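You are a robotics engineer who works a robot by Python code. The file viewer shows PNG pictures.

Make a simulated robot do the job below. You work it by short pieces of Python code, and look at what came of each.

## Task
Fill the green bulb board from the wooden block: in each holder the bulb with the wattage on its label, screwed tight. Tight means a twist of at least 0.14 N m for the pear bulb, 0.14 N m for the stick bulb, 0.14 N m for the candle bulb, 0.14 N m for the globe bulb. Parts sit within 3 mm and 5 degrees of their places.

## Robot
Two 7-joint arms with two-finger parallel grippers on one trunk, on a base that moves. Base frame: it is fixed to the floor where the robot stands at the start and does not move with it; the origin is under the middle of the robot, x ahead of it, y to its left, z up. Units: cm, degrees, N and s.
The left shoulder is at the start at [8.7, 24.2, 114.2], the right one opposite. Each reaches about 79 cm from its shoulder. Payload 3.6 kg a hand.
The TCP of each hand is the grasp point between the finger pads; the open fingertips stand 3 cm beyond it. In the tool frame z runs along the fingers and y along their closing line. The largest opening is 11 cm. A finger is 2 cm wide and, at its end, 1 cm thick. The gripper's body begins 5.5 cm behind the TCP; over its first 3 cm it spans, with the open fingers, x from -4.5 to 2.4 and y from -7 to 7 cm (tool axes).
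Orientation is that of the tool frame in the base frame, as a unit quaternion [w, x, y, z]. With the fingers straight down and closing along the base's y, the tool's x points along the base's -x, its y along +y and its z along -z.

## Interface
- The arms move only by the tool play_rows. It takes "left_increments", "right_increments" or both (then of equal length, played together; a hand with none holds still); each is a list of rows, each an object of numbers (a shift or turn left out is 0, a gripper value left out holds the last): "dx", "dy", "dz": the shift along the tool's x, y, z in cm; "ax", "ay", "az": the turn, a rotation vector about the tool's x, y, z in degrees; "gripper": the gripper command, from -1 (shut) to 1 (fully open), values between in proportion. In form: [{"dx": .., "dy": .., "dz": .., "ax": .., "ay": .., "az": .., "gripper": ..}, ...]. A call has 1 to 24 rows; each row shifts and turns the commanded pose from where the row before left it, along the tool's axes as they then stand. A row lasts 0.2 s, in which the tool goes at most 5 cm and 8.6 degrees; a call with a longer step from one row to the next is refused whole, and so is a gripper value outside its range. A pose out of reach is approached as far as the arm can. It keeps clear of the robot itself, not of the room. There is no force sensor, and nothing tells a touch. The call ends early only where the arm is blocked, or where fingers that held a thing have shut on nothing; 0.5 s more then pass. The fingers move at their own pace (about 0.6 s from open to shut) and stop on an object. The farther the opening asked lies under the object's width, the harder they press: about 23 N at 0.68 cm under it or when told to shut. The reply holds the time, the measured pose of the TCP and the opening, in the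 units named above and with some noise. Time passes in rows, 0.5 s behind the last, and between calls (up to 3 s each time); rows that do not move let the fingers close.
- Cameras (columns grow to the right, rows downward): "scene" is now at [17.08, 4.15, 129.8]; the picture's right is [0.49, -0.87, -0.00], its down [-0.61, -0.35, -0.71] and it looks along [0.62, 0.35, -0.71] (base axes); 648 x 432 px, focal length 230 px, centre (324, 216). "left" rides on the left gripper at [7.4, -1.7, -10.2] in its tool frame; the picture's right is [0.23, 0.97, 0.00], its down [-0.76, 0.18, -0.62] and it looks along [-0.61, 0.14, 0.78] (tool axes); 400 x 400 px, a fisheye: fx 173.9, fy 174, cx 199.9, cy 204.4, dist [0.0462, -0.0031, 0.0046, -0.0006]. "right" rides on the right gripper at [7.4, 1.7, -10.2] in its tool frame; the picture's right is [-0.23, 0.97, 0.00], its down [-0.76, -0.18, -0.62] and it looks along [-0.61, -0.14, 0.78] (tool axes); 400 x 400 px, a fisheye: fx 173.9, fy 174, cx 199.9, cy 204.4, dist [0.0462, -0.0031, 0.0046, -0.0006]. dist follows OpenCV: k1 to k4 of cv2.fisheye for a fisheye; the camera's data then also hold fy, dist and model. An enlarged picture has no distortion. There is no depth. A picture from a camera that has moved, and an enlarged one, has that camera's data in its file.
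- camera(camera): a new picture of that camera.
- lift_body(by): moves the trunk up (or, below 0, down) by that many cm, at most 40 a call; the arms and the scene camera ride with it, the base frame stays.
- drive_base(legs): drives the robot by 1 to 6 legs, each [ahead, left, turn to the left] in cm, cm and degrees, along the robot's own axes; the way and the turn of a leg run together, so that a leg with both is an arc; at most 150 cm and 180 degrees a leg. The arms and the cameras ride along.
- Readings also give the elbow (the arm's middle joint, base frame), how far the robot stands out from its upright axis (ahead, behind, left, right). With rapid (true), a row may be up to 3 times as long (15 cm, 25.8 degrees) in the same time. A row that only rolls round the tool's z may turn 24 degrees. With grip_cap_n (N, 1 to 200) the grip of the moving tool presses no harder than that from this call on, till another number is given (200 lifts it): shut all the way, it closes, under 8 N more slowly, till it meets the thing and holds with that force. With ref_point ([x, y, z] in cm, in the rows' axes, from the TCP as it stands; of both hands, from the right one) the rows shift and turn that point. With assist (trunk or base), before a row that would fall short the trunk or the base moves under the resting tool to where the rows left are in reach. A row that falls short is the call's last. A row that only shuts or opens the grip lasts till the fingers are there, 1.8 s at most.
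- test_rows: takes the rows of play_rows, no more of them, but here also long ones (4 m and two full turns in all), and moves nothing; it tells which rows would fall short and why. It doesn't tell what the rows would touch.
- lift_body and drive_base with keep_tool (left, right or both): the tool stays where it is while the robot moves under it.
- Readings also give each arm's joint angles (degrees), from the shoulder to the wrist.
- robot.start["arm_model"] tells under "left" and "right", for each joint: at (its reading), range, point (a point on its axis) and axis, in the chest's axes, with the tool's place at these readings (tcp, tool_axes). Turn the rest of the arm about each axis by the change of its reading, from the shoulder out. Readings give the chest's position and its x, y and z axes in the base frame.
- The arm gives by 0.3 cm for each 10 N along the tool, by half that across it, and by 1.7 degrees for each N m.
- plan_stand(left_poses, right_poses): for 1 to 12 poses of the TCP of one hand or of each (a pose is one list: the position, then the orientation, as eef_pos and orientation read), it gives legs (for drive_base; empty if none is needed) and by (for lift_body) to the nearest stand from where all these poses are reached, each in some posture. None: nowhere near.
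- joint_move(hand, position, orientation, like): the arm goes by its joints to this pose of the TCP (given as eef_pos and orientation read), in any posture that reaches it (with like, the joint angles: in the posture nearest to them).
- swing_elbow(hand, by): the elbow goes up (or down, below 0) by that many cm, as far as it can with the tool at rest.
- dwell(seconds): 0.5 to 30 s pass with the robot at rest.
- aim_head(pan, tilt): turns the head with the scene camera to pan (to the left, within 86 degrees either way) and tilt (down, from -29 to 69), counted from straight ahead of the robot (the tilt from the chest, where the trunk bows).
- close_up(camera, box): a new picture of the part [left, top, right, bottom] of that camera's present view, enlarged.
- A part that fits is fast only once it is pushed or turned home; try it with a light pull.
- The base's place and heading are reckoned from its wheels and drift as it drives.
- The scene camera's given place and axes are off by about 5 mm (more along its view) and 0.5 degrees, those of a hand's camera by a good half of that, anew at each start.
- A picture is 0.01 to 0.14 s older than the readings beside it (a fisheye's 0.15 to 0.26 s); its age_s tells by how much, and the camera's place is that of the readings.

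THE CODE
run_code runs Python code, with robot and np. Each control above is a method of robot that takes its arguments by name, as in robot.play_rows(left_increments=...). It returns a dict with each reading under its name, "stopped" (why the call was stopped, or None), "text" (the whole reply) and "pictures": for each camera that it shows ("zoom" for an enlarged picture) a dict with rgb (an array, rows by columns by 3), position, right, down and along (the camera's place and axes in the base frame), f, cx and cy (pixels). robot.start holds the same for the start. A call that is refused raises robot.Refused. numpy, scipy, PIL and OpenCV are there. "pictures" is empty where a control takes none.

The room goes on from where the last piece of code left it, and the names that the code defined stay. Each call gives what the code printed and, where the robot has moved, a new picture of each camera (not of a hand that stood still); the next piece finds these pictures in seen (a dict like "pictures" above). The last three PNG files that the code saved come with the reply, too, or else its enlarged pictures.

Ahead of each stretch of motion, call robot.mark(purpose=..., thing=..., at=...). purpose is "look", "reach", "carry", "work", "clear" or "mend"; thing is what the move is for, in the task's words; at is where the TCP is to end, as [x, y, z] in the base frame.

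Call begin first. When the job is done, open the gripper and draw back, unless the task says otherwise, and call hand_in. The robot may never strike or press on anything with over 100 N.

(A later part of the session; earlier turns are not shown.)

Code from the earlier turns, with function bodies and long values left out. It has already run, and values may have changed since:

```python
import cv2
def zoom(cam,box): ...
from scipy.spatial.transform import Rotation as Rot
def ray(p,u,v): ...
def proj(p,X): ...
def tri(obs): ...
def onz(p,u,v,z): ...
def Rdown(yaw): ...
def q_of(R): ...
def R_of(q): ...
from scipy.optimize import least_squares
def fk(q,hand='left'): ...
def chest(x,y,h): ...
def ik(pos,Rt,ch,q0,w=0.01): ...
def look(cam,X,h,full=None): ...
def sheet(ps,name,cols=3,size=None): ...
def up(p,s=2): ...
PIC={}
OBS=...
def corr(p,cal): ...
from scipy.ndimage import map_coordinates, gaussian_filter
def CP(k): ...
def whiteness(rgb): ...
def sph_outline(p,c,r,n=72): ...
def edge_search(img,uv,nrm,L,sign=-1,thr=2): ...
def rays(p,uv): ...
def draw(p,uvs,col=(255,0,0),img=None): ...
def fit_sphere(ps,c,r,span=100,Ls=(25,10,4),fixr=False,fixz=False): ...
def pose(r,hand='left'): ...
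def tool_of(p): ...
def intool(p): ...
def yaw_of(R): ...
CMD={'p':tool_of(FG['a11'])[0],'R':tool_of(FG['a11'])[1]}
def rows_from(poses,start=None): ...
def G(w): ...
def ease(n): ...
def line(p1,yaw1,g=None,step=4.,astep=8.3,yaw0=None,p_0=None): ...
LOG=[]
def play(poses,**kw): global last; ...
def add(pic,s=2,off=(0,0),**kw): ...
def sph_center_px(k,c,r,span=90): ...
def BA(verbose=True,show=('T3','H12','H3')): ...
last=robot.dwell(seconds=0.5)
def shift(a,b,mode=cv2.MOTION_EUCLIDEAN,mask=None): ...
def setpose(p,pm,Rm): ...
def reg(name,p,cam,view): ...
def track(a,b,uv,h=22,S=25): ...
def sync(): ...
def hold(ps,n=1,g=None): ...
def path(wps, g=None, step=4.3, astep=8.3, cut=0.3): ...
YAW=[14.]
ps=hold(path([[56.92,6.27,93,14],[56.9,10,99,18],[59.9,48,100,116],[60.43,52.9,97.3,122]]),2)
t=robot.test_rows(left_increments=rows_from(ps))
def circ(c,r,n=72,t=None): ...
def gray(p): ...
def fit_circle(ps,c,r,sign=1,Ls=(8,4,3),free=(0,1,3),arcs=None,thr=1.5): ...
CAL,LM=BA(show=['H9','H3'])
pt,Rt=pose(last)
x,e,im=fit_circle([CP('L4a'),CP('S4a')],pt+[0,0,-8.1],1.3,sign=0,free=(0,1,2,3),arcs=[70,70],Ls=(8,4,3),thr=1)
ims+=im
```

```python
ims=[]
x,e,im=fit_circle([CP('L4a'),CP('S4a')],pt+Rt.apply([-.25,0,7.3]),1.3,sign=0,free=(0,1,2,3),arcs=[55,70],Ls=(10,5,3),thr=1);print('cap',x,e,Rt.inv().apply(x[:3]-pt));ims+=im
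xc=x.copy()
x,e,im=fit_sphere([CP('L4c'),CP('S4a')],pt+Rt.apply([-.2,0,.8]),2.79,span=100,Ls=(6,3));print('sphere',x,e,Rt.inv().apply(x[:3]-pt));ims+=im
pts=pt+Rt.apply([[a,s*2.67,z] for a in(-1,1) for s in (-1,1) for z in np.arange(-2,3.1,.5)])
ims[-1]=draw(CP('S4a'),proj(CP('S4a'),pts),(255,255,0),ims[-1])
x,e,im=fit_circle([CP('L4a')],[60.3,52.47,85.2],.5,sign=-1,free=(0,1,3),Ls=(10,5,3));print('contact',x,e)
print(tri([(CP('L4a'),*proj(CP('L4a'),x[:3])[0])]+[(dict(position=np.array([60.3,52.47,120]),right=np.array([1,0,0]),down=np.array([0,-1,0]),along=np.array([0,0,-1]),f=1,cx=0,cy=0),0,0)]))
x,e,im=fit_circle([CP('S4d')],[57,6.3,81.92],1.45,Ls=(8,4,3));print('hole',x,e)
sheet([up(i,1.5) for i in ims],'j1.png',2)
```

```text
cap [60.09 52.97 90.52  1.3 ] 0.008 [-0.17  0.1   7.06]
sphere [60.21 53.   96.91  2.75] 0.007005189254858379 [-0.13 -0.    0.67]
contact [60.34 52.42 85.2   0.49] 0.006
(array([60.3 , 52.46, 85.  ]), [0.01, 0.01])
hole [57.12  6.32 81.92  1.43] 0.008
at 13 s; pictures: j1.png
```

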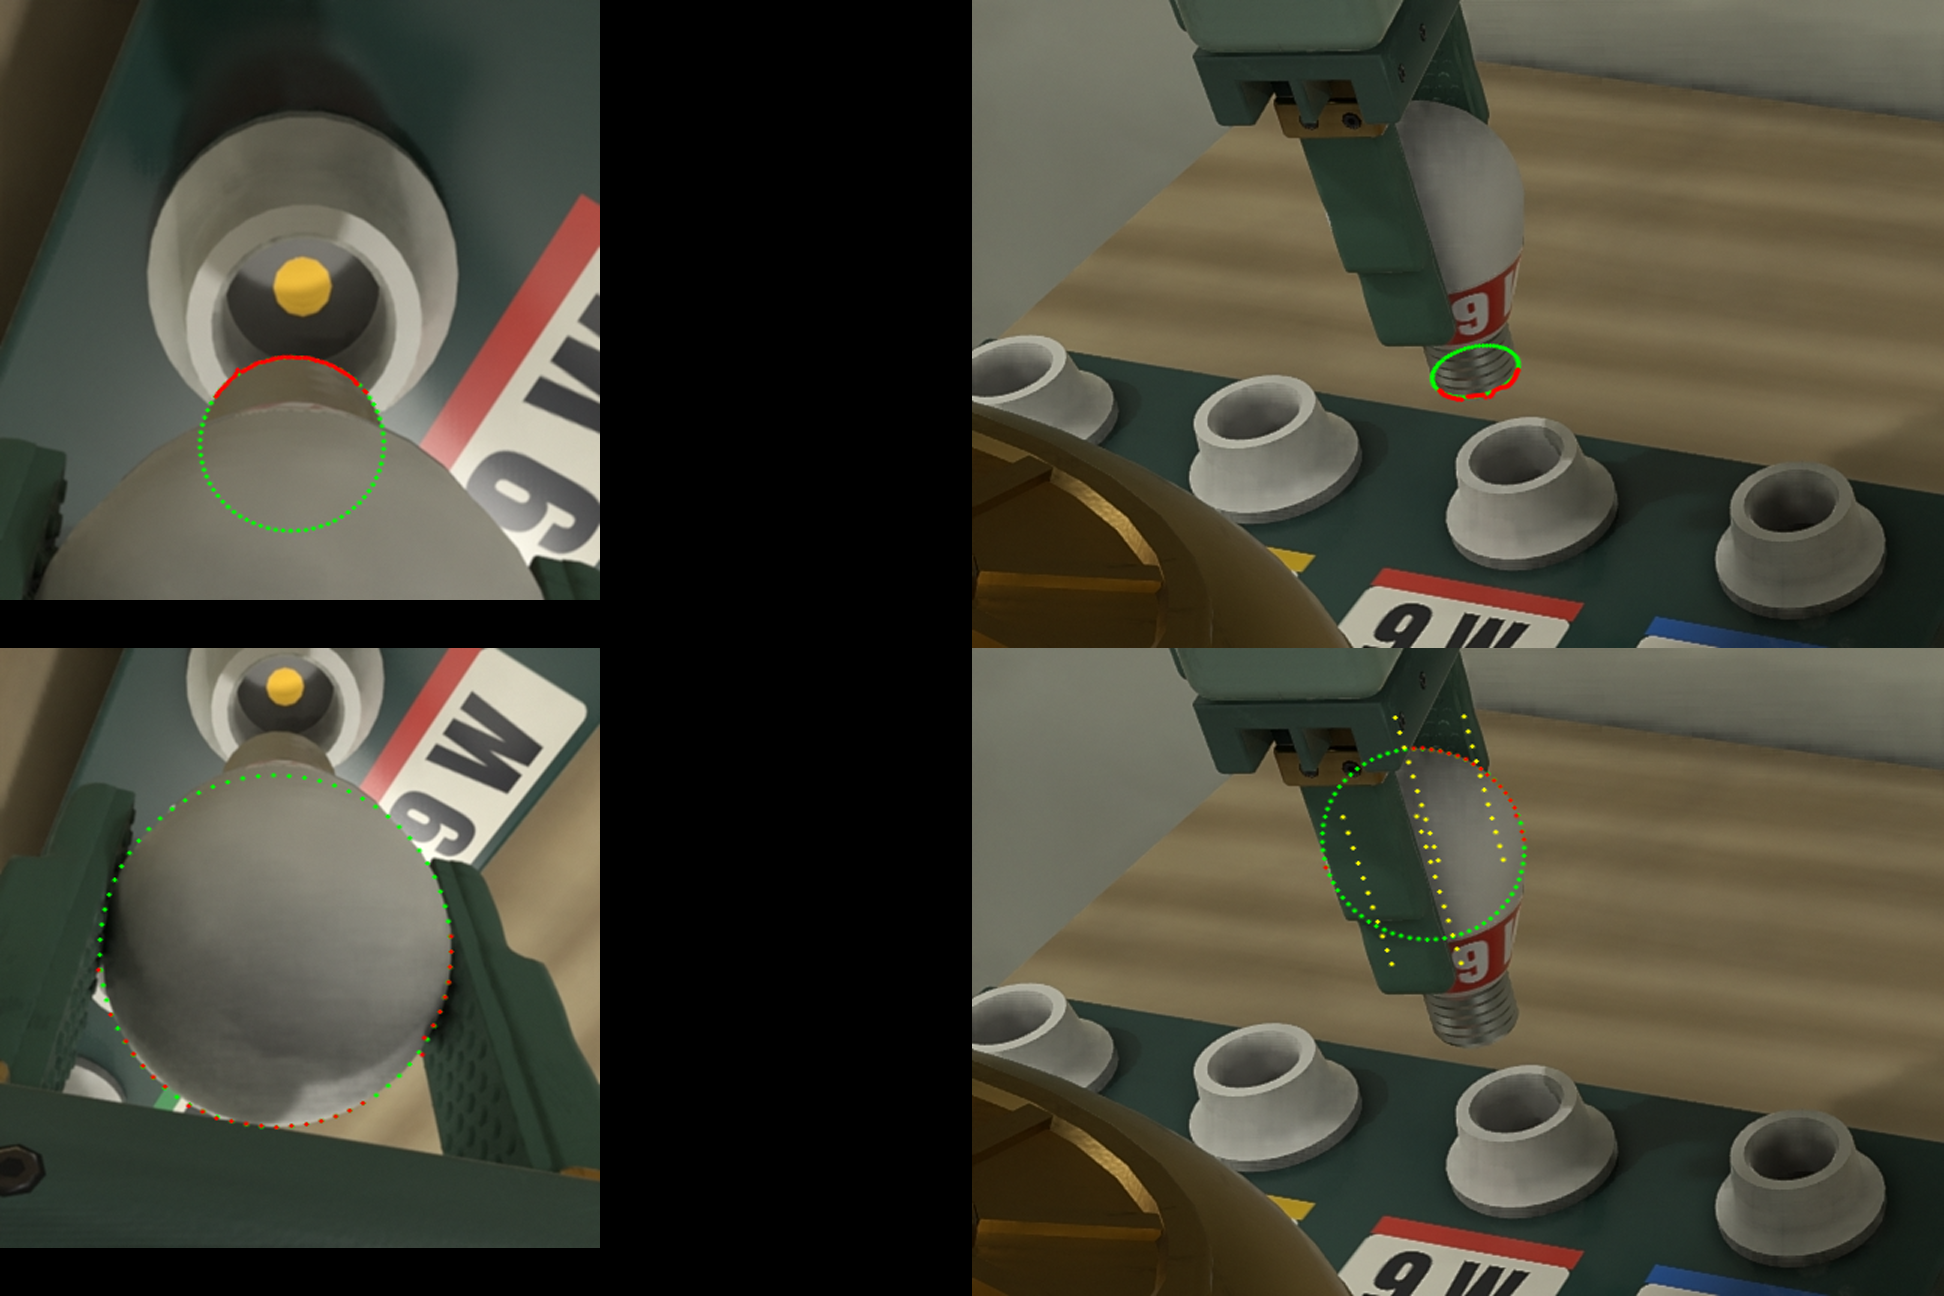

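```python
for rows,kw in [([{'az':24,'dz':0.025}]*3,{}),([{'az':24,'dz':0.025}]*14,{'ref_point':[-.13,.04,0]})]:
    try: print(robot.test_rows(left_increments=rows,**kw)['text'])
    except Exception as ex: print('EX',ex)
sync()
robot.mark(purpose='carry',thing='pear bulb (9 W)',at=[60.45,52.38,93.2])
ps=[([60.38,52.55,96.6],Rdown(122)),([60.45,52.38,95.5],Rdown(122)),([60.45,52.38,94.6],Rdown(122)),([60.45,52.38,93.9],Rdown(122)),([60.45,52.38,93.5],Rdown(122))]
r=play(hold(ps,1))
def inhand(tag,c=(-.13,0,.67),r=2.75):
    reg(tag,zoom('left',[145,135,265,255]),'left',tag)
    x,e,im=fit_sphere([corr(intool(PIC[tag]),CAL)],c,r,span=179,Ls=(6,3),fixr=True);print('in hand',x,round(e,3));return im[0]
im0=inhand('L5c')
print(fit_sphere([corr(intool(PIC['L4c']),CAL)],(-.13,0,.67),2.75,span=179,Ls=(6,3),fixr=True)[0])
reg('L5a',zoom('left',[166,108,238,180]),'left','left5');reg('S5a',zoom('scene',[190,168,298,240]),'scene','scene1')
sheet([im0,PIC['L5a'],PIC['S5a']],'k1.png',3)
```

```text
every row is in reach
every row is in reach
t 14.0 stopped None pos [60.33 52.45 93.74] err [-0.12  0.07  0.24] roterr [ 0.1  -0.06  0.  ] yaw 122.0 w 5.34 q [70.8, 122.3, -79.7, 107.7, 124.8, -83.8, 158.9] base [11.76, 8.34, -27.7] chest [17.82, 4.84, 114.49]
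in hand [-0.08 -0.01  0.7   2.75] 0.007
[-0.03 -0.02  0.68  2.75]
at 14 s; pictures: scene, left, k1.png
```

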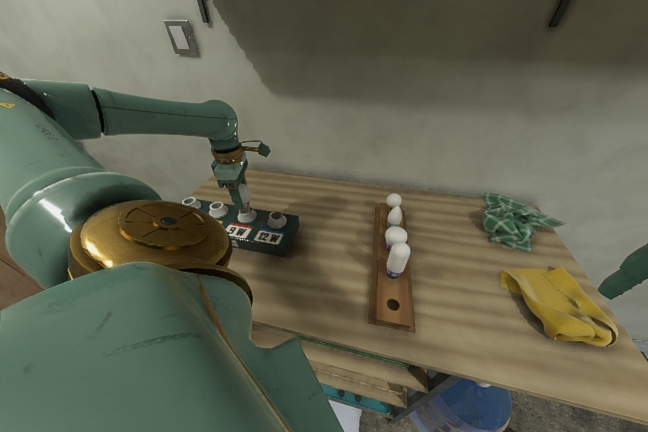

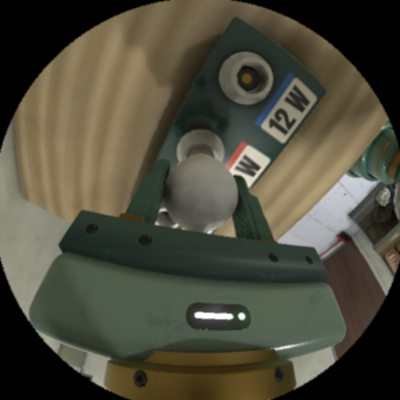

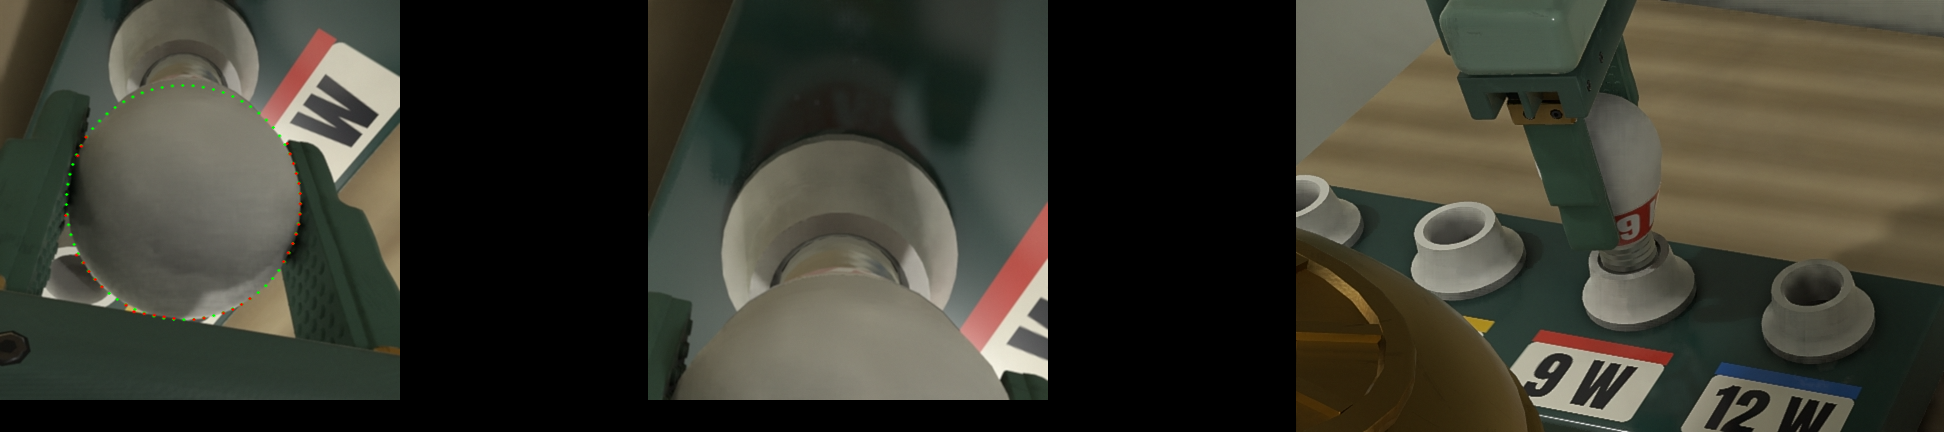

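```python
print(last['text'])
mk=np.pad(np.ones((432,300),np.uint8),((0,0),(348,0)))
n=zoom('scene',[205,193,313,265]);print(shift(PIC['S4c'],n,mask=mk),n['position'],n['along'].tolist())
print(shift(PIC['S4d'],zoom('scene',[345,262,453,338])))
# holder foot circle in both hand pictures
for k in ['L4a','L5a']:
    x,e,im=fit_circle([corr(dict(PIC[k],view=None),CAL)],[60.3,52.47,84.9],2.75,sign=-1,arcs=[110],Ls=(10,5,3),free=(0,1,3));print(k,x,e)
for lg in LOG[-3:]:
    rr=lg[1];p_,R_,_=fk(rr['left_joint angles']);C=np.array(rr['chest axes']).T;print(C@p_+np.array([17.88,4.83,114.33])-rr['left_eef_pos'])
sheet([up(PIC['S5a']['rgb'][150:350,220:440],4),up(PIC['L5a'])],'l1.png',2)
```

```text
time: 14.0
left_eef_pos: [60.33, 52.45, 93.74]
left_orientation: [-0.001, 0.875, -0.485, 0.0]
left_grip_width: 5.34
left_joint angles: [70.8, 122.3, -79.7, 107.7, 124.8, -83.8, 158.9]
left_elbow: [33.28, 55.93, 121.8]
right_eef_pos: [46.56, -14.09, 116.06]
right_orientation: [-0.001, 0.24, 0.971, 0.0]
right_grip_width: 11.0
right_joint angles: [135.7, 18.5, -92.4, 98.4, -94.0, 115.0, -137.8]
right_elbow: [27.35, -35.44, 131.5]
left joints allow a turn about the tool's z of: [360.0, -60.0]
trunk travel left (down, up): [-25.8, 50.5]
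robot x, y, heading: [11.76, 8.34, -27.7]
stands out: [46.8, 30.6, 67.9, 37.0]
chest position: [17.82, 4.84, 114.49]
chest axes: [[0.87, -0.456, -0.1875], [0.4644, 0.8856, 0.0006], [0.1658, -0.0876, 0.9823]]
head pan, tilt: [58.0, 42.1]
(0.9897, array([-0.13, -1.08]), 0.128) [ 27.84   7.81 130.21] [0.6405, 0.3755, -0.6699]
(0.9989, array([-0.78, -1.63]), -0.009)
L4a [60.31 52.42 84.9   2.69] 0.005
L5a [60.28 52.51 84.9   2.69] 0.003
[ 0.01 -0.07 -0.08]
[-0.08 -0.04 -0.22]
[ 0.09  0.   -0.11]
at 14 s; pictures: l1.png
```

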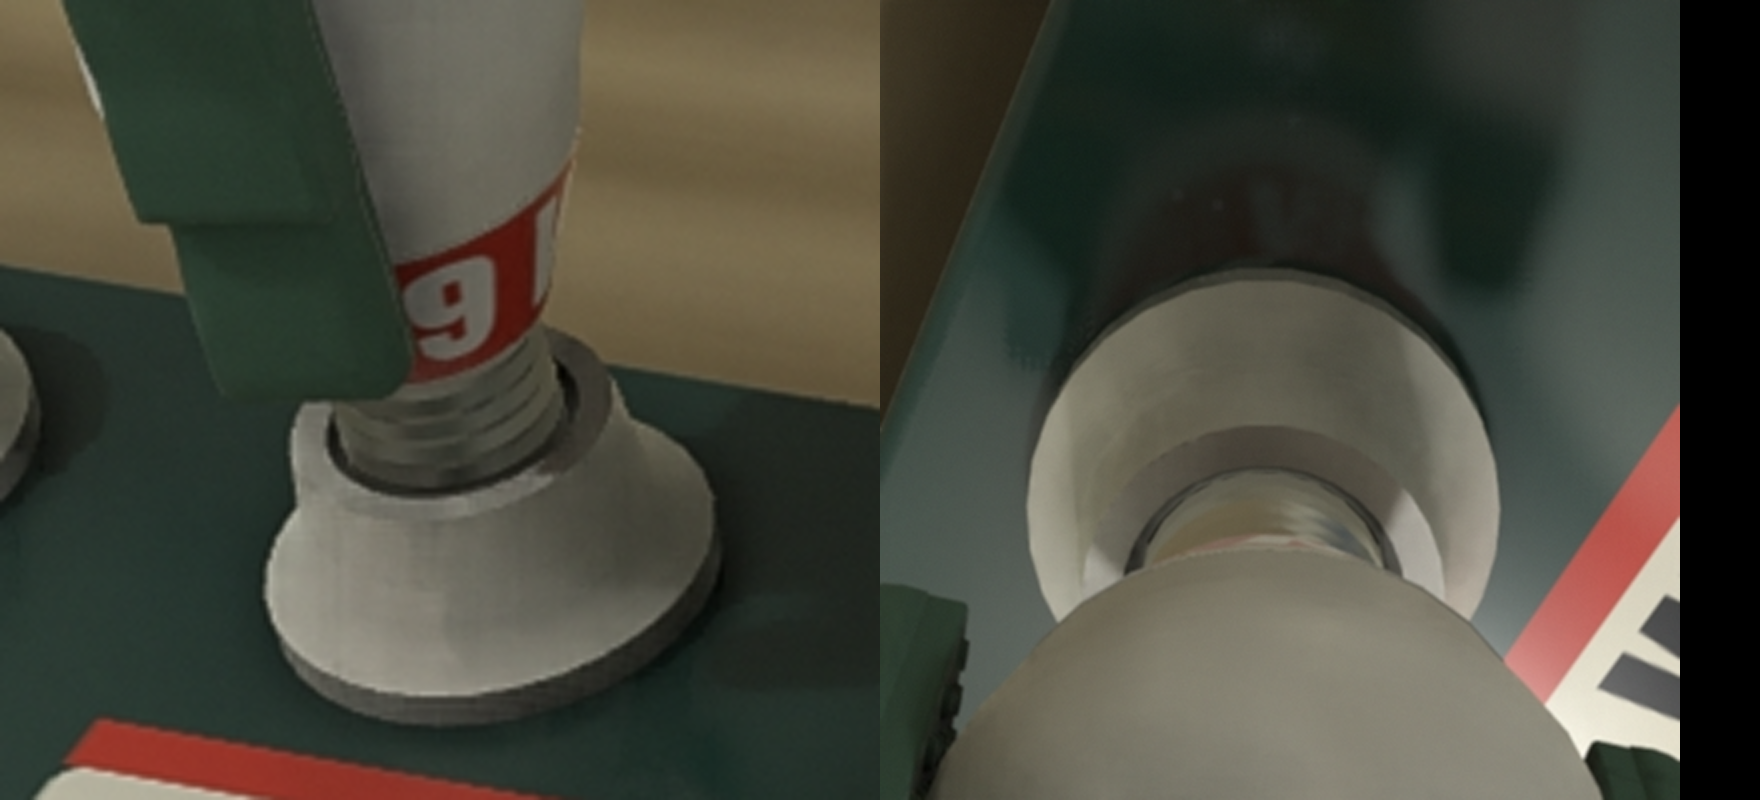

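```python
def report(r):
    global last;last=r
    p,R=pose(r);LOG.append((dict(CMD),{k:v for k,v in r.items() if k!='pictures'}))
    print('t',r['time'],'stopped',r['stopped'],'pos',p,'err',p-CMD['p'],'roterr',np.degrees((R*CMD['R'].inv()).as_rotvec()),'yaw %.1f'%yaw_of(R),'w',r['left_grip_width'],'q',r['left_joint angles'],'R',r['right_eef_pos'],'chest',r['chest position'],r.get("left joints allow a turn about the tool's z of"))
    if r['stopped']: print(r['text'])
    return r
def raw(rows,ref=None,**kw):
    if ref is not None: kw['ref_point']=[float(a) for a in ref]
    r=robot.play_rows(left_increments=rows,**kw)
    rf=np.zeros(3) if ref is None else np.array(ref,float)
    for w in rows:
        c=CMD['p']+CMD['R'].apply(rf+[w.get(k,0) for k in('dx','dy','dz')])
        CMD['R']=CMD['R']*Rot.from_rotvec(np.radians([w.get(k,0) for k in('ax','ay','az')]));CMD['p']=c-CMD['R'].apply(rf);YAW[0]-=w.get('az',0)
    return report(r)
robot.mark(purpose='work',thing='pear bulb (9 W)',at=[60.3,52.5,93])
rows=[{'az':a,'dz':round(a/360*.363,4)} for a in [12,24,24,24,24,24,24,18,6]];rows[0]['dz']+=.08
r=raw(rows,ref=[-.08,0,0])
im0=inhand('L6c');reg('L6a',zoom('left',[166,108,238,180]),'left','left6');reg('S6a',zoom('scene',[190,168,298,240]),'scene','scene1')
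sheet([im0,PIC['L6a'],PIC['S6a']],'m1.png',3)
```

```text
t 16.2 stopped None pos [60.53 52.39 93.37] err [ 0.16 -0.13  0.13] roterr [ 0.04 -0.16  0.  ] yaw -58.0 w 5.33 q [105.9, 121.5, -95.8, 107.7, 121.8, -108.5, -9.2] R [46.59, -14.14, 116.04] chest [17.79, 4.88, 114.65] [190.0, -240.0]
in hand [-0.13 -0.01  0.54  2.75] 0.012
at 16 s; pictures: scene, left, m1.png
```

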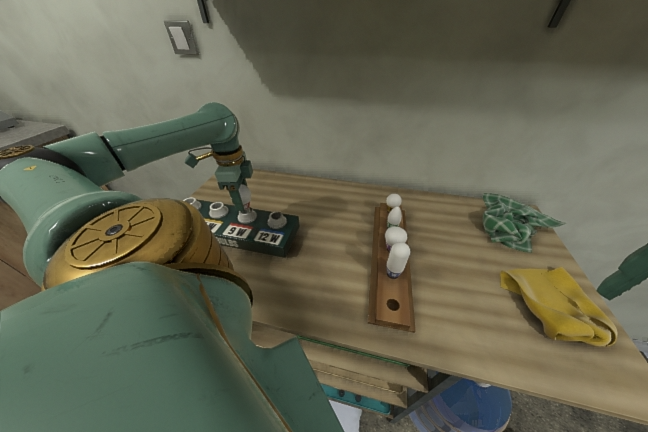

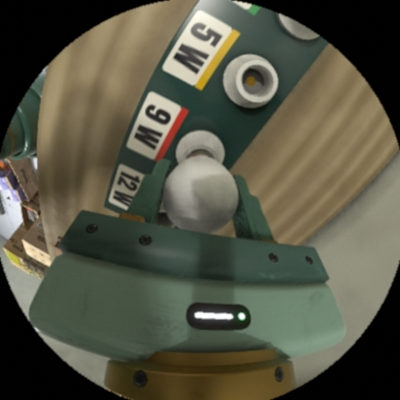

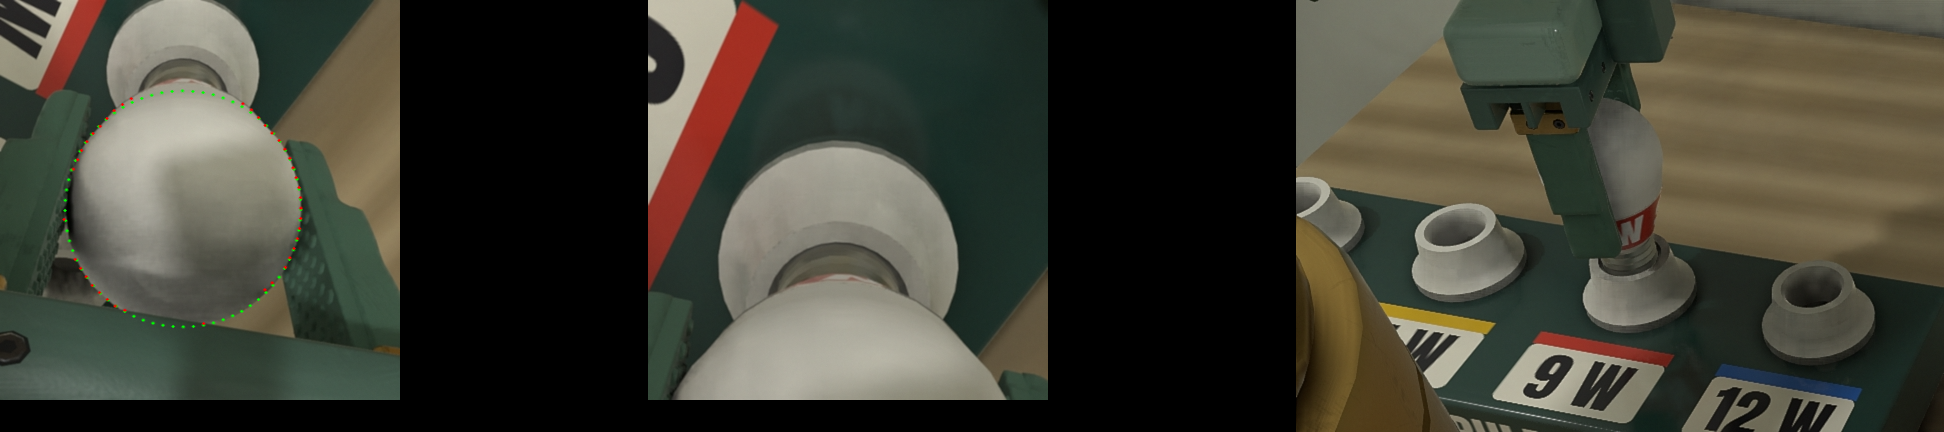

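```python
reg('L6b',zoom('left',[212,46,288,122]),'left','left6')
def wshift(d):
    v=CMD['R'].inv().apply(d);return dict(dx=float(v[0]),dy=float(v[1]),dz=float(v[2]))
PITCH=.363
def turn_rows(angs): return [{'az':float(a),'dz':round(a/360*PITCH,4)} for a in angs]
rows=turn_rows([8,24,24,24,24,24,18,6,0]);w=wshift([.1,-.1,0]);rows[0].update(dx=w['dx'],dy=w['dy'])
r=raw(rows)
im0=inhand('L7c',c=(-.13,0,.54));reg('L7a',zoom('left',[166,108,238,180]),'left','left7');reg('S7a',zoom('scene',[190,168,298,240]),'scene','scene1')
sheet([im0,PIC['L7a'],PIC['S7a']],'n1.png',3)
```

```text
t 18.1 stopped None pos [60.49 52.42 93.17] err [0.02 0.   0.08] roterr [0.14 0.08 0.09] yaw 150.1 w 5.33 q [134.7, 124.5, -107.4, 107.6, 125.6, -135.0, -148.0] R [46.59, -14.07, 116.06] chest [17.82, 4.86, 114.53] [40.0, -360.0]
in hand [-0.12 -0.01  0.46  2.75] 0.008
at 18 s; pictures: scene, left, n1.png
```

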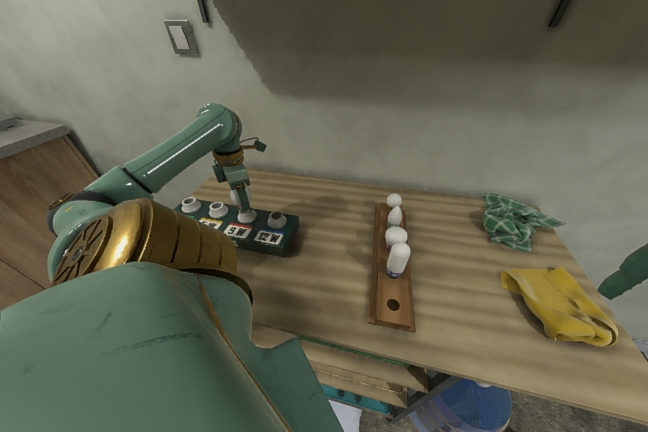

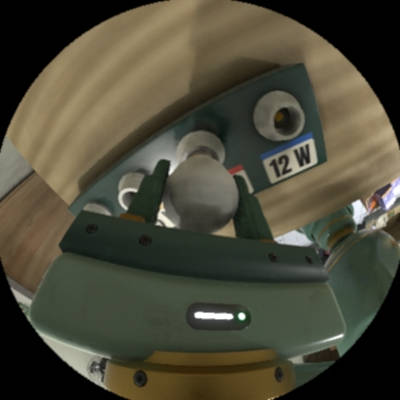

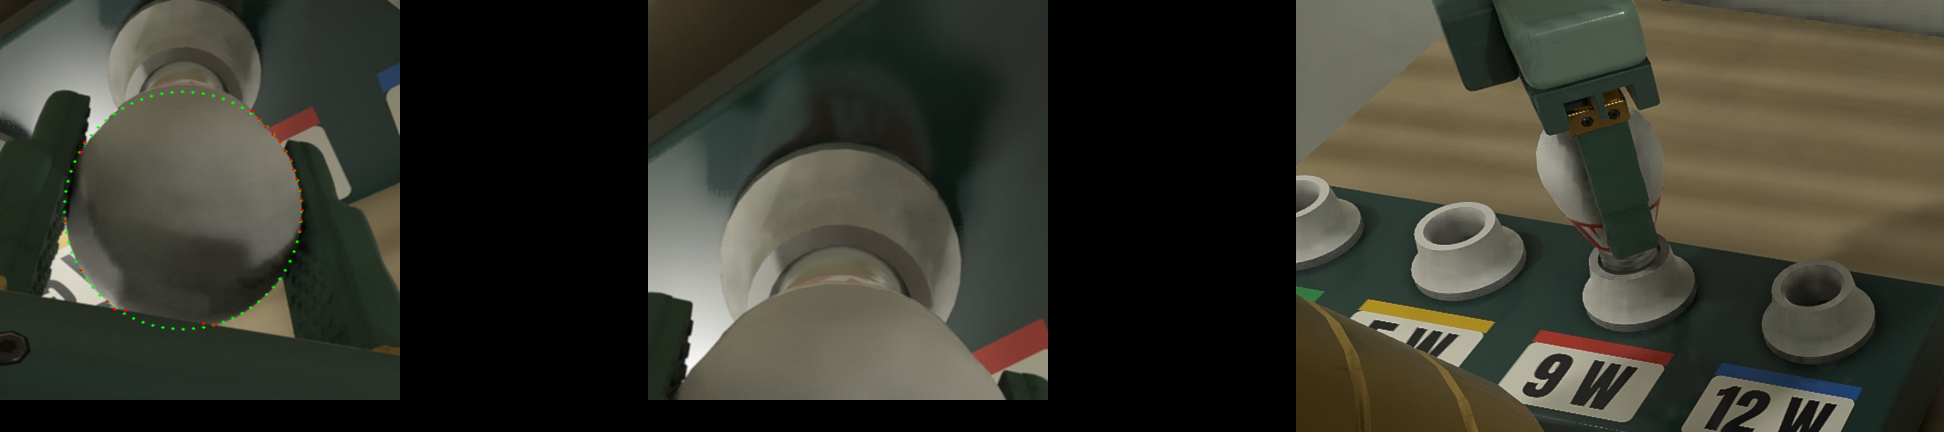

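```python
reg('L7b',zoom('left',[240,80,320,160]),'left','left7')
def angs_for(total):
    s=np.sign(total);T=abs(total);n=int(np.ceil(T/24+1.0))
    if n<=2: return [total*.6,total*.4]
    v=np.ones(n);v[0]=v[-1]=.5
    return list(s*v*T/v.sum())
def rewind(total,w,dz=0.):
    rows=[{'gripper':G(w)}]+[{'az':float(a)} for a in angs_for(-total)]+[{'dz':0.},{'gripper':-1}]
    rows[1]['dz']=dz
    return raw(rows)
robot.mark(purpose='work',thing='pear bulb (9 W)',at=[60.45,52.42,93.1])
r=rewind(345,6.8)
im0=inhand('L8c',c=(-.13,0,.45));reg('L8a',zoom('left',[166,108,238,180]),'left','left8');reg('S8a',zoom('scene',[190,168,298,240]),'scene','scene1')
sheet([im0,PIC['L8a'],PIC['S8a']],'o1.png',3)
```

```text
t 23.3 stopped None pos [60.59 52.46 92.94] err [ 0.12  0.04 -0.15] roterr [-0.   -0.    0.33] yaw 135.3 w 5.28 q [68.7, 122.1, -80.1, 107.7, 124.1, -80.8, 170.9] R [46.51, -14.2, 116.02] chest [17.97, 4.94, 114.52] [360.0, -40.0]
in hand [-0.12 -0.01  0.22  2.75] 0.01
at 23 s; pictures: scene, left, o1.png
```

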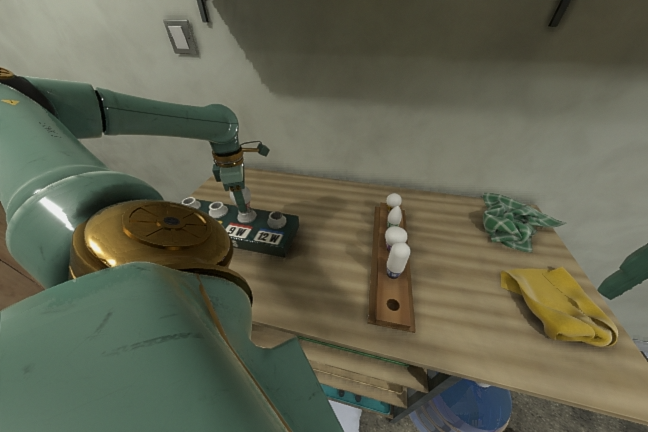

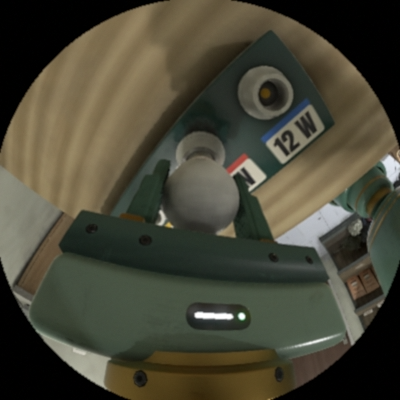

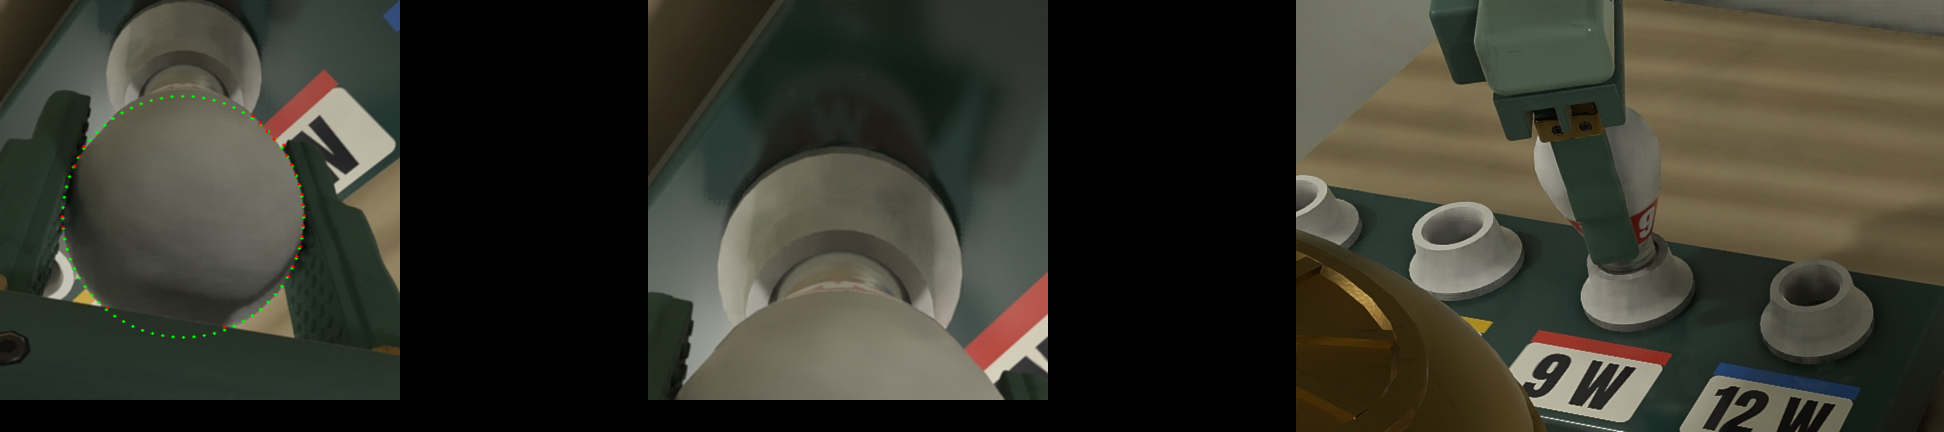

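```python
def yawerr(): return float(np.degrees((pose(last)[1]*CMD['R'].inv()).as_rotvec())[2])
ims=[]
def snap(tag,c,r,sbox):
    im=inhand('L%sc'%tag,c=c,r=r);reg('S%sa'%tag,zoom('scene',sbox),'scene','scene1');reg('L%sf'%tag,robot.camera(camera='left')['pictures']['left'],'left','left%s'%tag)
    return [im,PIC['S%sa'%tag]]
for i,a in enumerate([168,168]):
    rows=turn_rows(angs_for(a))
    r=raw(rows);ims+=snap(9+i,(-.12,0,.22),2.75,[190,168,298,240])
    if r['stopped'] or yawerr()>.55: break
sheet(ims,'p1.png',2)
```

```text
t 25.3 stopped None pos [60.35 52.4  92.73] err [-0.12 -0.02 -0.19] roterr [ 0.03  0.11 -0.24] yaw -33.2 w 5.28 q [99.3, 121.1, -93.8, 107.7, 121.2, -102.5, 12.9] R [46.51, -14.17, 116.0] chest [17.95, 4.98, 114.55] [220.0, -170.0]
in hand [-0.14 -0.    0.23  2.75] 0.007
t 27.2 stopped None pos [60.51 52.35 92.67] err [ 0.04 -0.07 -0.08] roterr [ 0.13  0.09 -0.32] yaw 158.7 w 5.28 q [131.8, 124.3, -107.3, 107.6, 123.2, -130.2, -142.1] R [46.48, -14.15, 116.05] chest [17.76, 4.79, 114.51] [50.0, -340.0]
in hand [-0.13 -0.    0.23  2.75] 0.009
at 27 s; pictures: scene, left, p1.png
```

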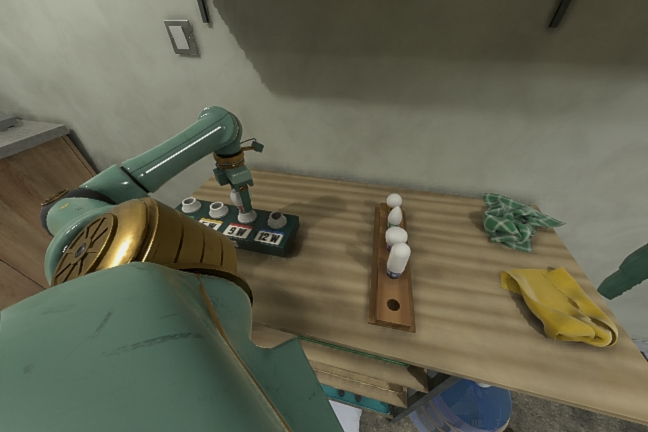

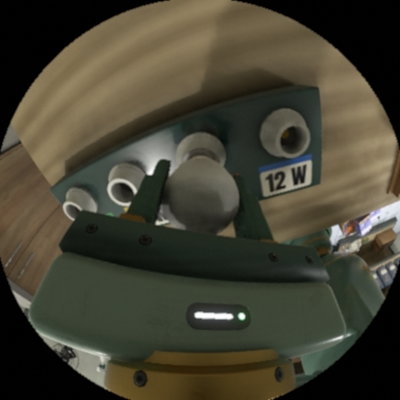

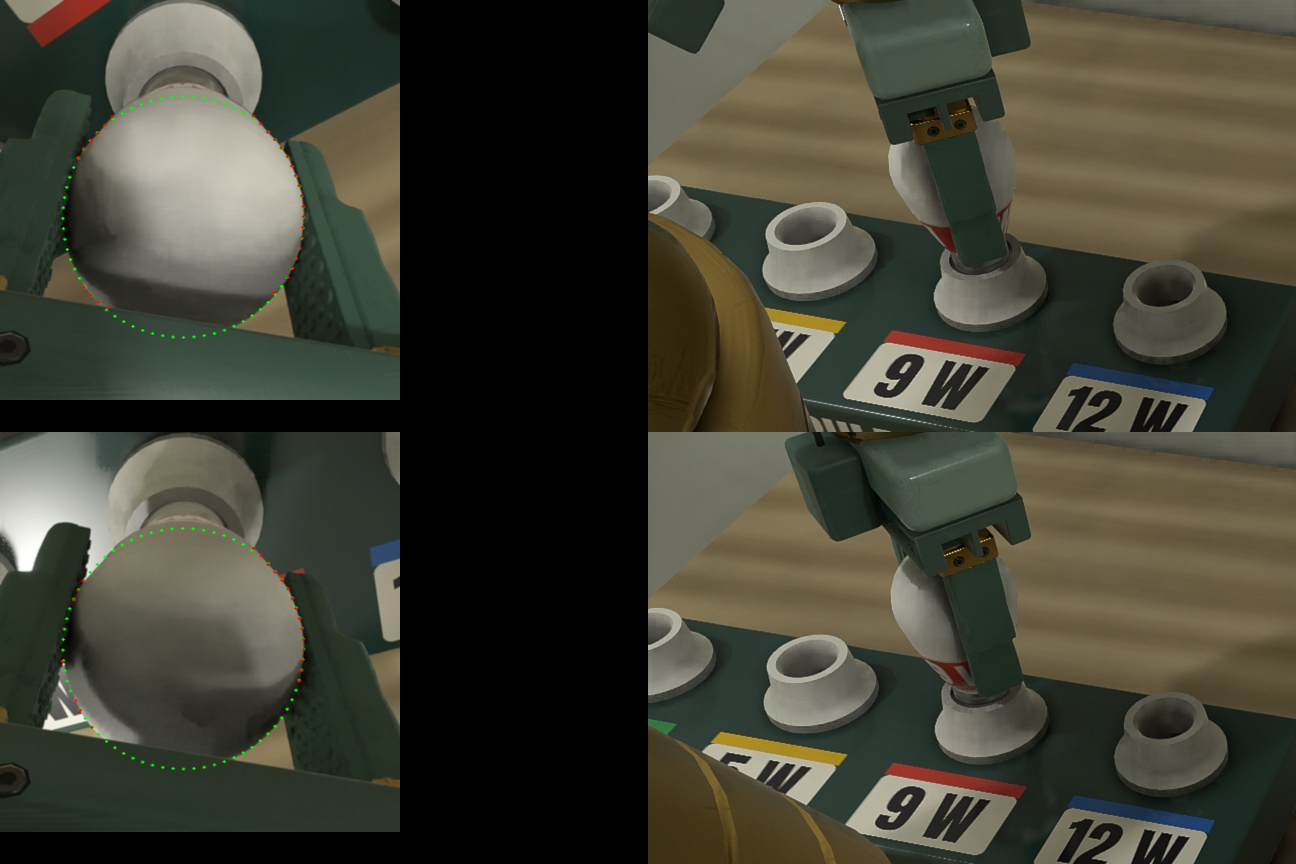

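```python
import time
reg('L10a',zoom('left',[166,108,238,180]),'left','left10')
reg('L10b',zoom('left',[246,96,326,176]),'left','left10');reg('L10d',zoom('left',[84,146,160,222]),'left','left10');reg('L10e',zoom('left',[46,168,116,238]),'left','left10')
def unwrap(p,prof,c=(0,0),ang=(-180,180),n=720):
    t=np.radians(np.linspace(*ang,n));X=np.array([[c[0]+r*np.cos(a),c[1]+r*np.sin(a),z] for z,r in prof for a in t])
    uv=proj(p,X).reshape(len(prof),n,2).astype(np.float32)-.5
    return cv2.remap(p['rgb'],uv[...,0],uv[...,1],cv2.INTER_CUBIC)
sheet([up(PIC[k]['rgb'][230:330,100:280],5) for k in ['L5a','L7a','L8a','L10a']],'q1.png',2)
sheet([PIC[k] for k in ['L6b','L7b','L10b','L10d','L10e']],'q2.png',3)
```

```text
at 27 s; pictures: q1.png, q2.png
```

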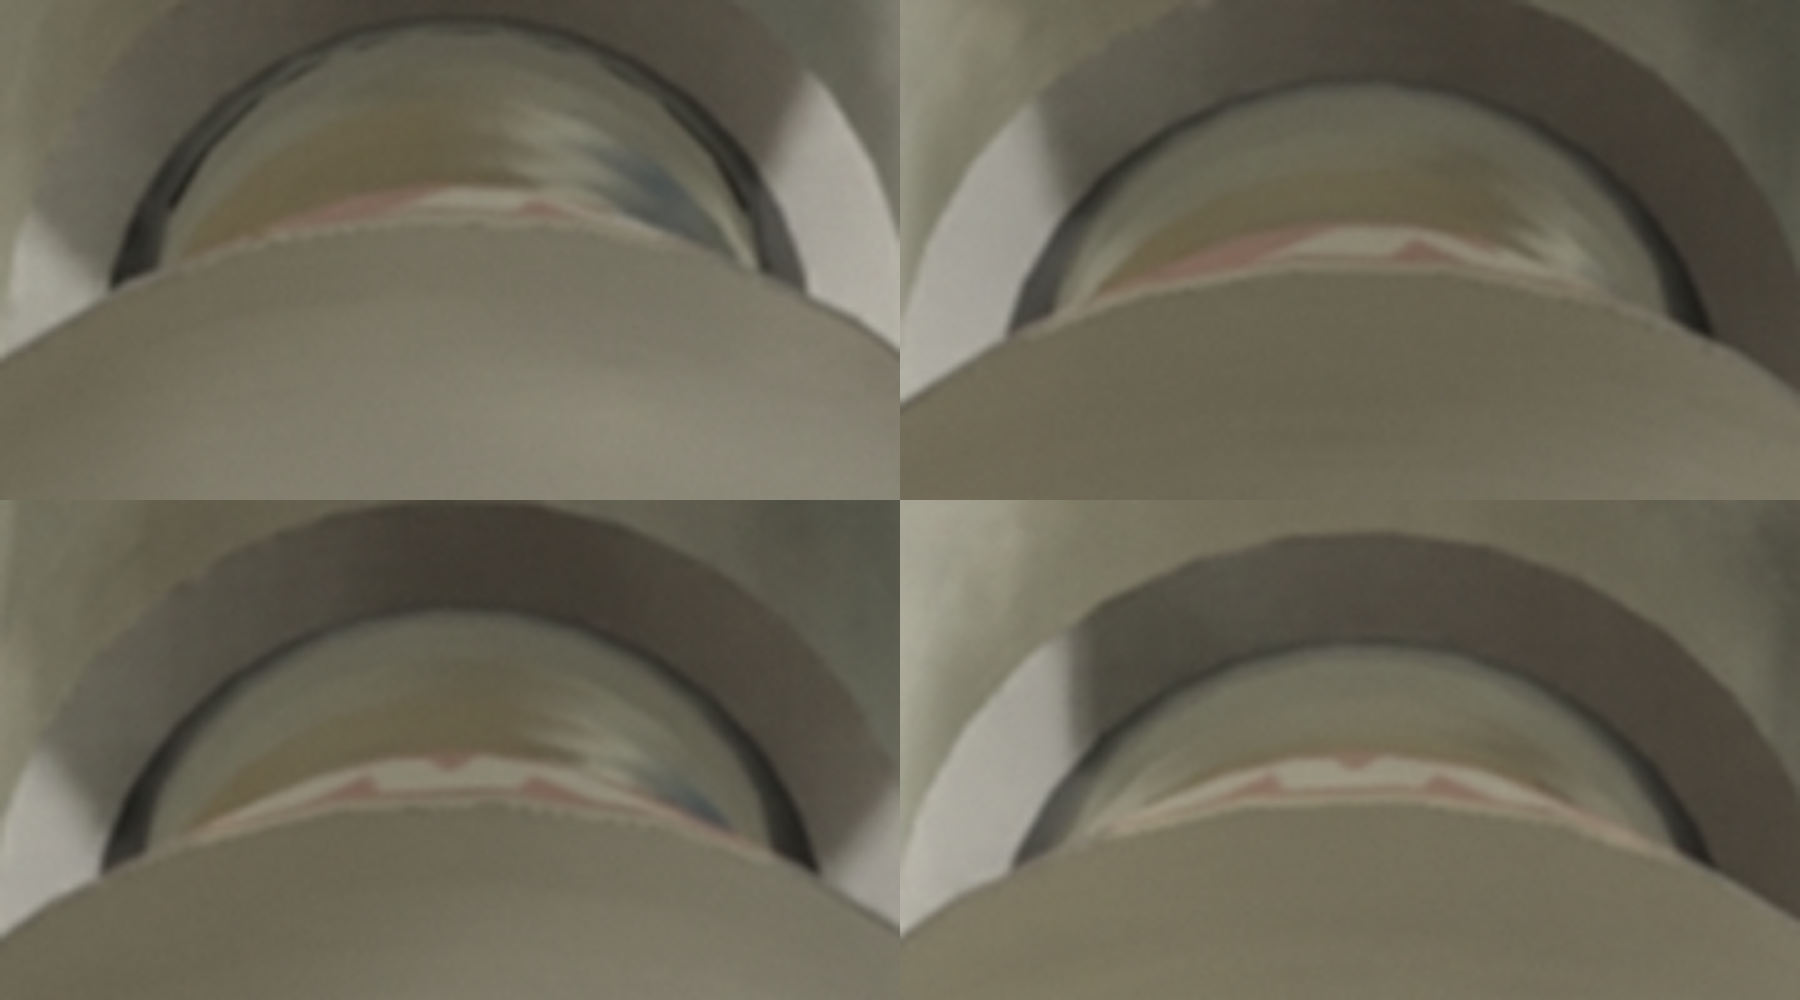

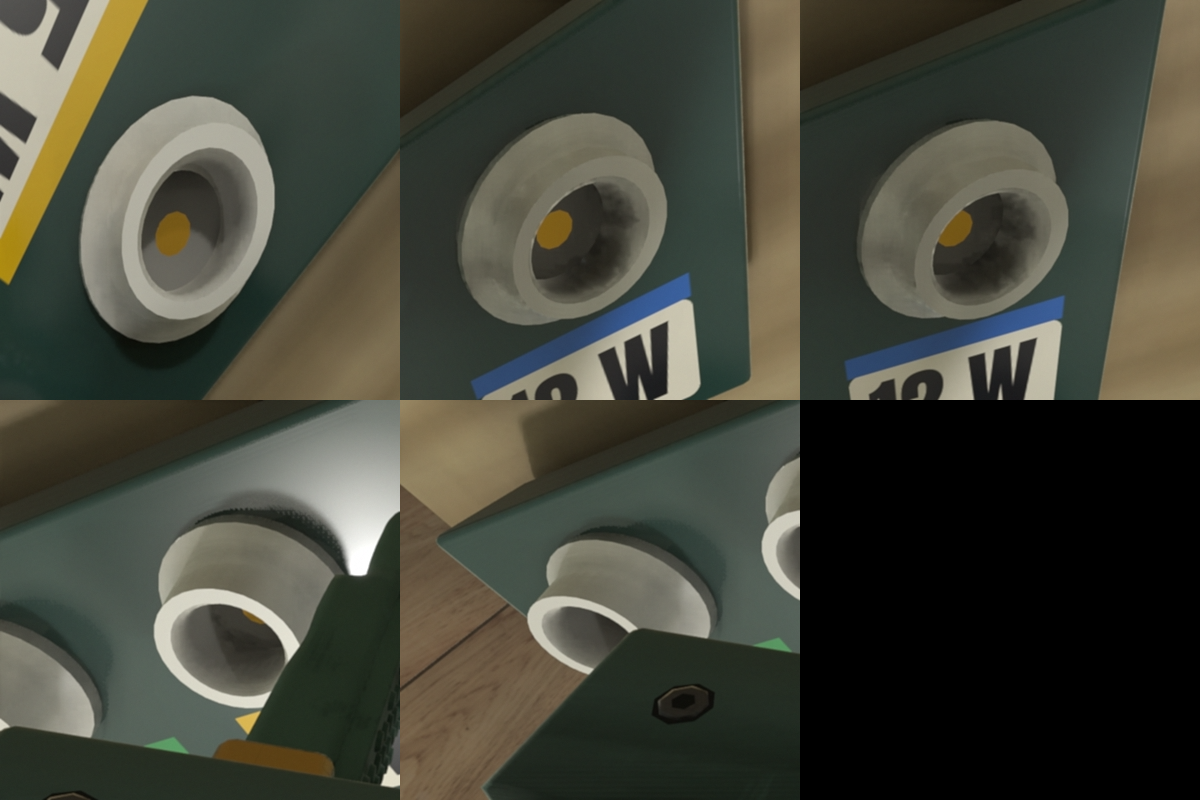

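```python
def sig(p,prof,c):
    u=unwrap(corr(intool(p),CAL),prof,c,(-53,27),321).astype(float)
    s=(u.max(2)-u.min(2))/u.sum(2);s=s.mean(0);return s-s.mean(),u.astype(np.uint8)
def slip(pa,pb,prof,c=(-.13,0)):
    a,_=sig(pa,prof,c);b,_=sig(pb,prof,c);n=len(a);best=[]
    for k in range(-100,101):
        x,y=(a[:n-k],b[k:]) if k>=0 else (a[-k:],b[:n+k]);best.append(np.corrcoef(x,y)[0,1])
    i=int(np.argmax(best));return (i-100)/4,round(best[i],2),round(best[100],2)
pp=corr(intool(PIC['L10a']),CAL);X=onz(pp,191,285,4.2);print(X,np.hypot(X[0]+.13,X[1]))
r0=np.hypot(X[0]+.13,X[1]);prof=[(4.2,r_) for r_ in np.linspace(r0-.12,r0+.08,12)]
print(slip(PIC['L8a'],PIC['L10a'],prof),slip(PIC['L7a'],PIC['L10a'],prof))
r=rewind(336,6.8)
ref=reg('L11a',zoom('left',[166,108,238,180]),'left','left11');ims=[up(ref['rgb'][230:330,100:280],4),zoom('scene',[190,168,298,240])]
for i in range(4):
    r=raw(turn_rows([12,24,24,18,6]))
    p=reg('L%da'%(12+i),zoom('left',[166,108,238,180]),'left','left%d'%(12+i));sl=slip(ref,p,prof);print('slip',sl)
    ims+=[up(p['rgb'][230:330,100:280],4),zoom('scene',[190,168,298,240])]
    if r['stopped'] or abs(sl[0])>2 or sl[2]<.75: break
sheet(ims,'r1.png',2)
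```

```text
[ 1.38 -0.35  4.2 ] 1.5554746740767096
(0.5, np.float64(0.21), np.float64(0.19)) (4.5, np.float64(0.32), np.float64(0.02))
t 32.2 stopped None pos [60.45 52.35 92.69] err [-0.02 -0.07 -0.06] roterr [ 0.13  0.32 -0.03] yaw 135.0 w 5.2 q [66.0, 121.8, -79.3, 107.5, 124.1, -78.8, 170.0] R [46.48, -14.17, 116.03] chest [17.77, 4.78, 114.51] [360.0, -40.0]
t 33.6 stopped None pos [60.43 52.39 92.67] err [-0.04 -0.03  0.01] roterr [ 0.21  0.1  -0.33] yaw 50.7 w 5.2 q [81.5, 121.0, -86.2, 107.6, 121.9, -89.3, 90.9] R [46.46, -14.23, 116.02] chest [17.93, 4.82, 114.48] [300.0, -130.0]
slip (-0.75, np.float64(0.93), np.float64(0.92))
t 35.0 stopped None pos [60.44 52.46 92.56] err [-0.03  0.04 -0.02] roterr [ 0.25  0.04 -0.24] yaw -33.2 w 5.2 q [97.4, 121.0, -93.5, 107.7, 120.5, -100.6, 12.3] R [46.52, -14.2, 116.0] chest [17.88, 4.82, 114.55] [220.0, -210.0]
slip (-0.75, np.float64(0.92), np.float64(0.92))
t 36.3 stopped None pos [60.5  52.6  92.36] err [ 0.03  0.18 -0.13] roterr [ 0.16 -0.04  0.09] yaw -116.9 w 5.2 q [112.1, 121.7, -99.8, 107.4, 120.9, -112.0, -66.5] R [46.47, -14.17, 116.04] chest [17.88, 4.87, 114.62] [130.0, -300.0]
slip (1.0, np.float64(0.76), np.float64(0.75))
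t 37.7 stopped None pos [60.47 52.42 92.44] err [0.   0.   0.03] roterr [ 0.25  0.07 -0.09] yaw 158.9 w 5.2 q [128.6, 123.8, -106.4, 107.6, 122.2, -126.5, -144.0] R [46.47, -14.16, 116.06] chest [17.88, 4.88, 114.6] [50.0, -340.0]
slip (0.75, np.float64(0.81), np.float64(0.8))
at 38 s; pictures: scene
```

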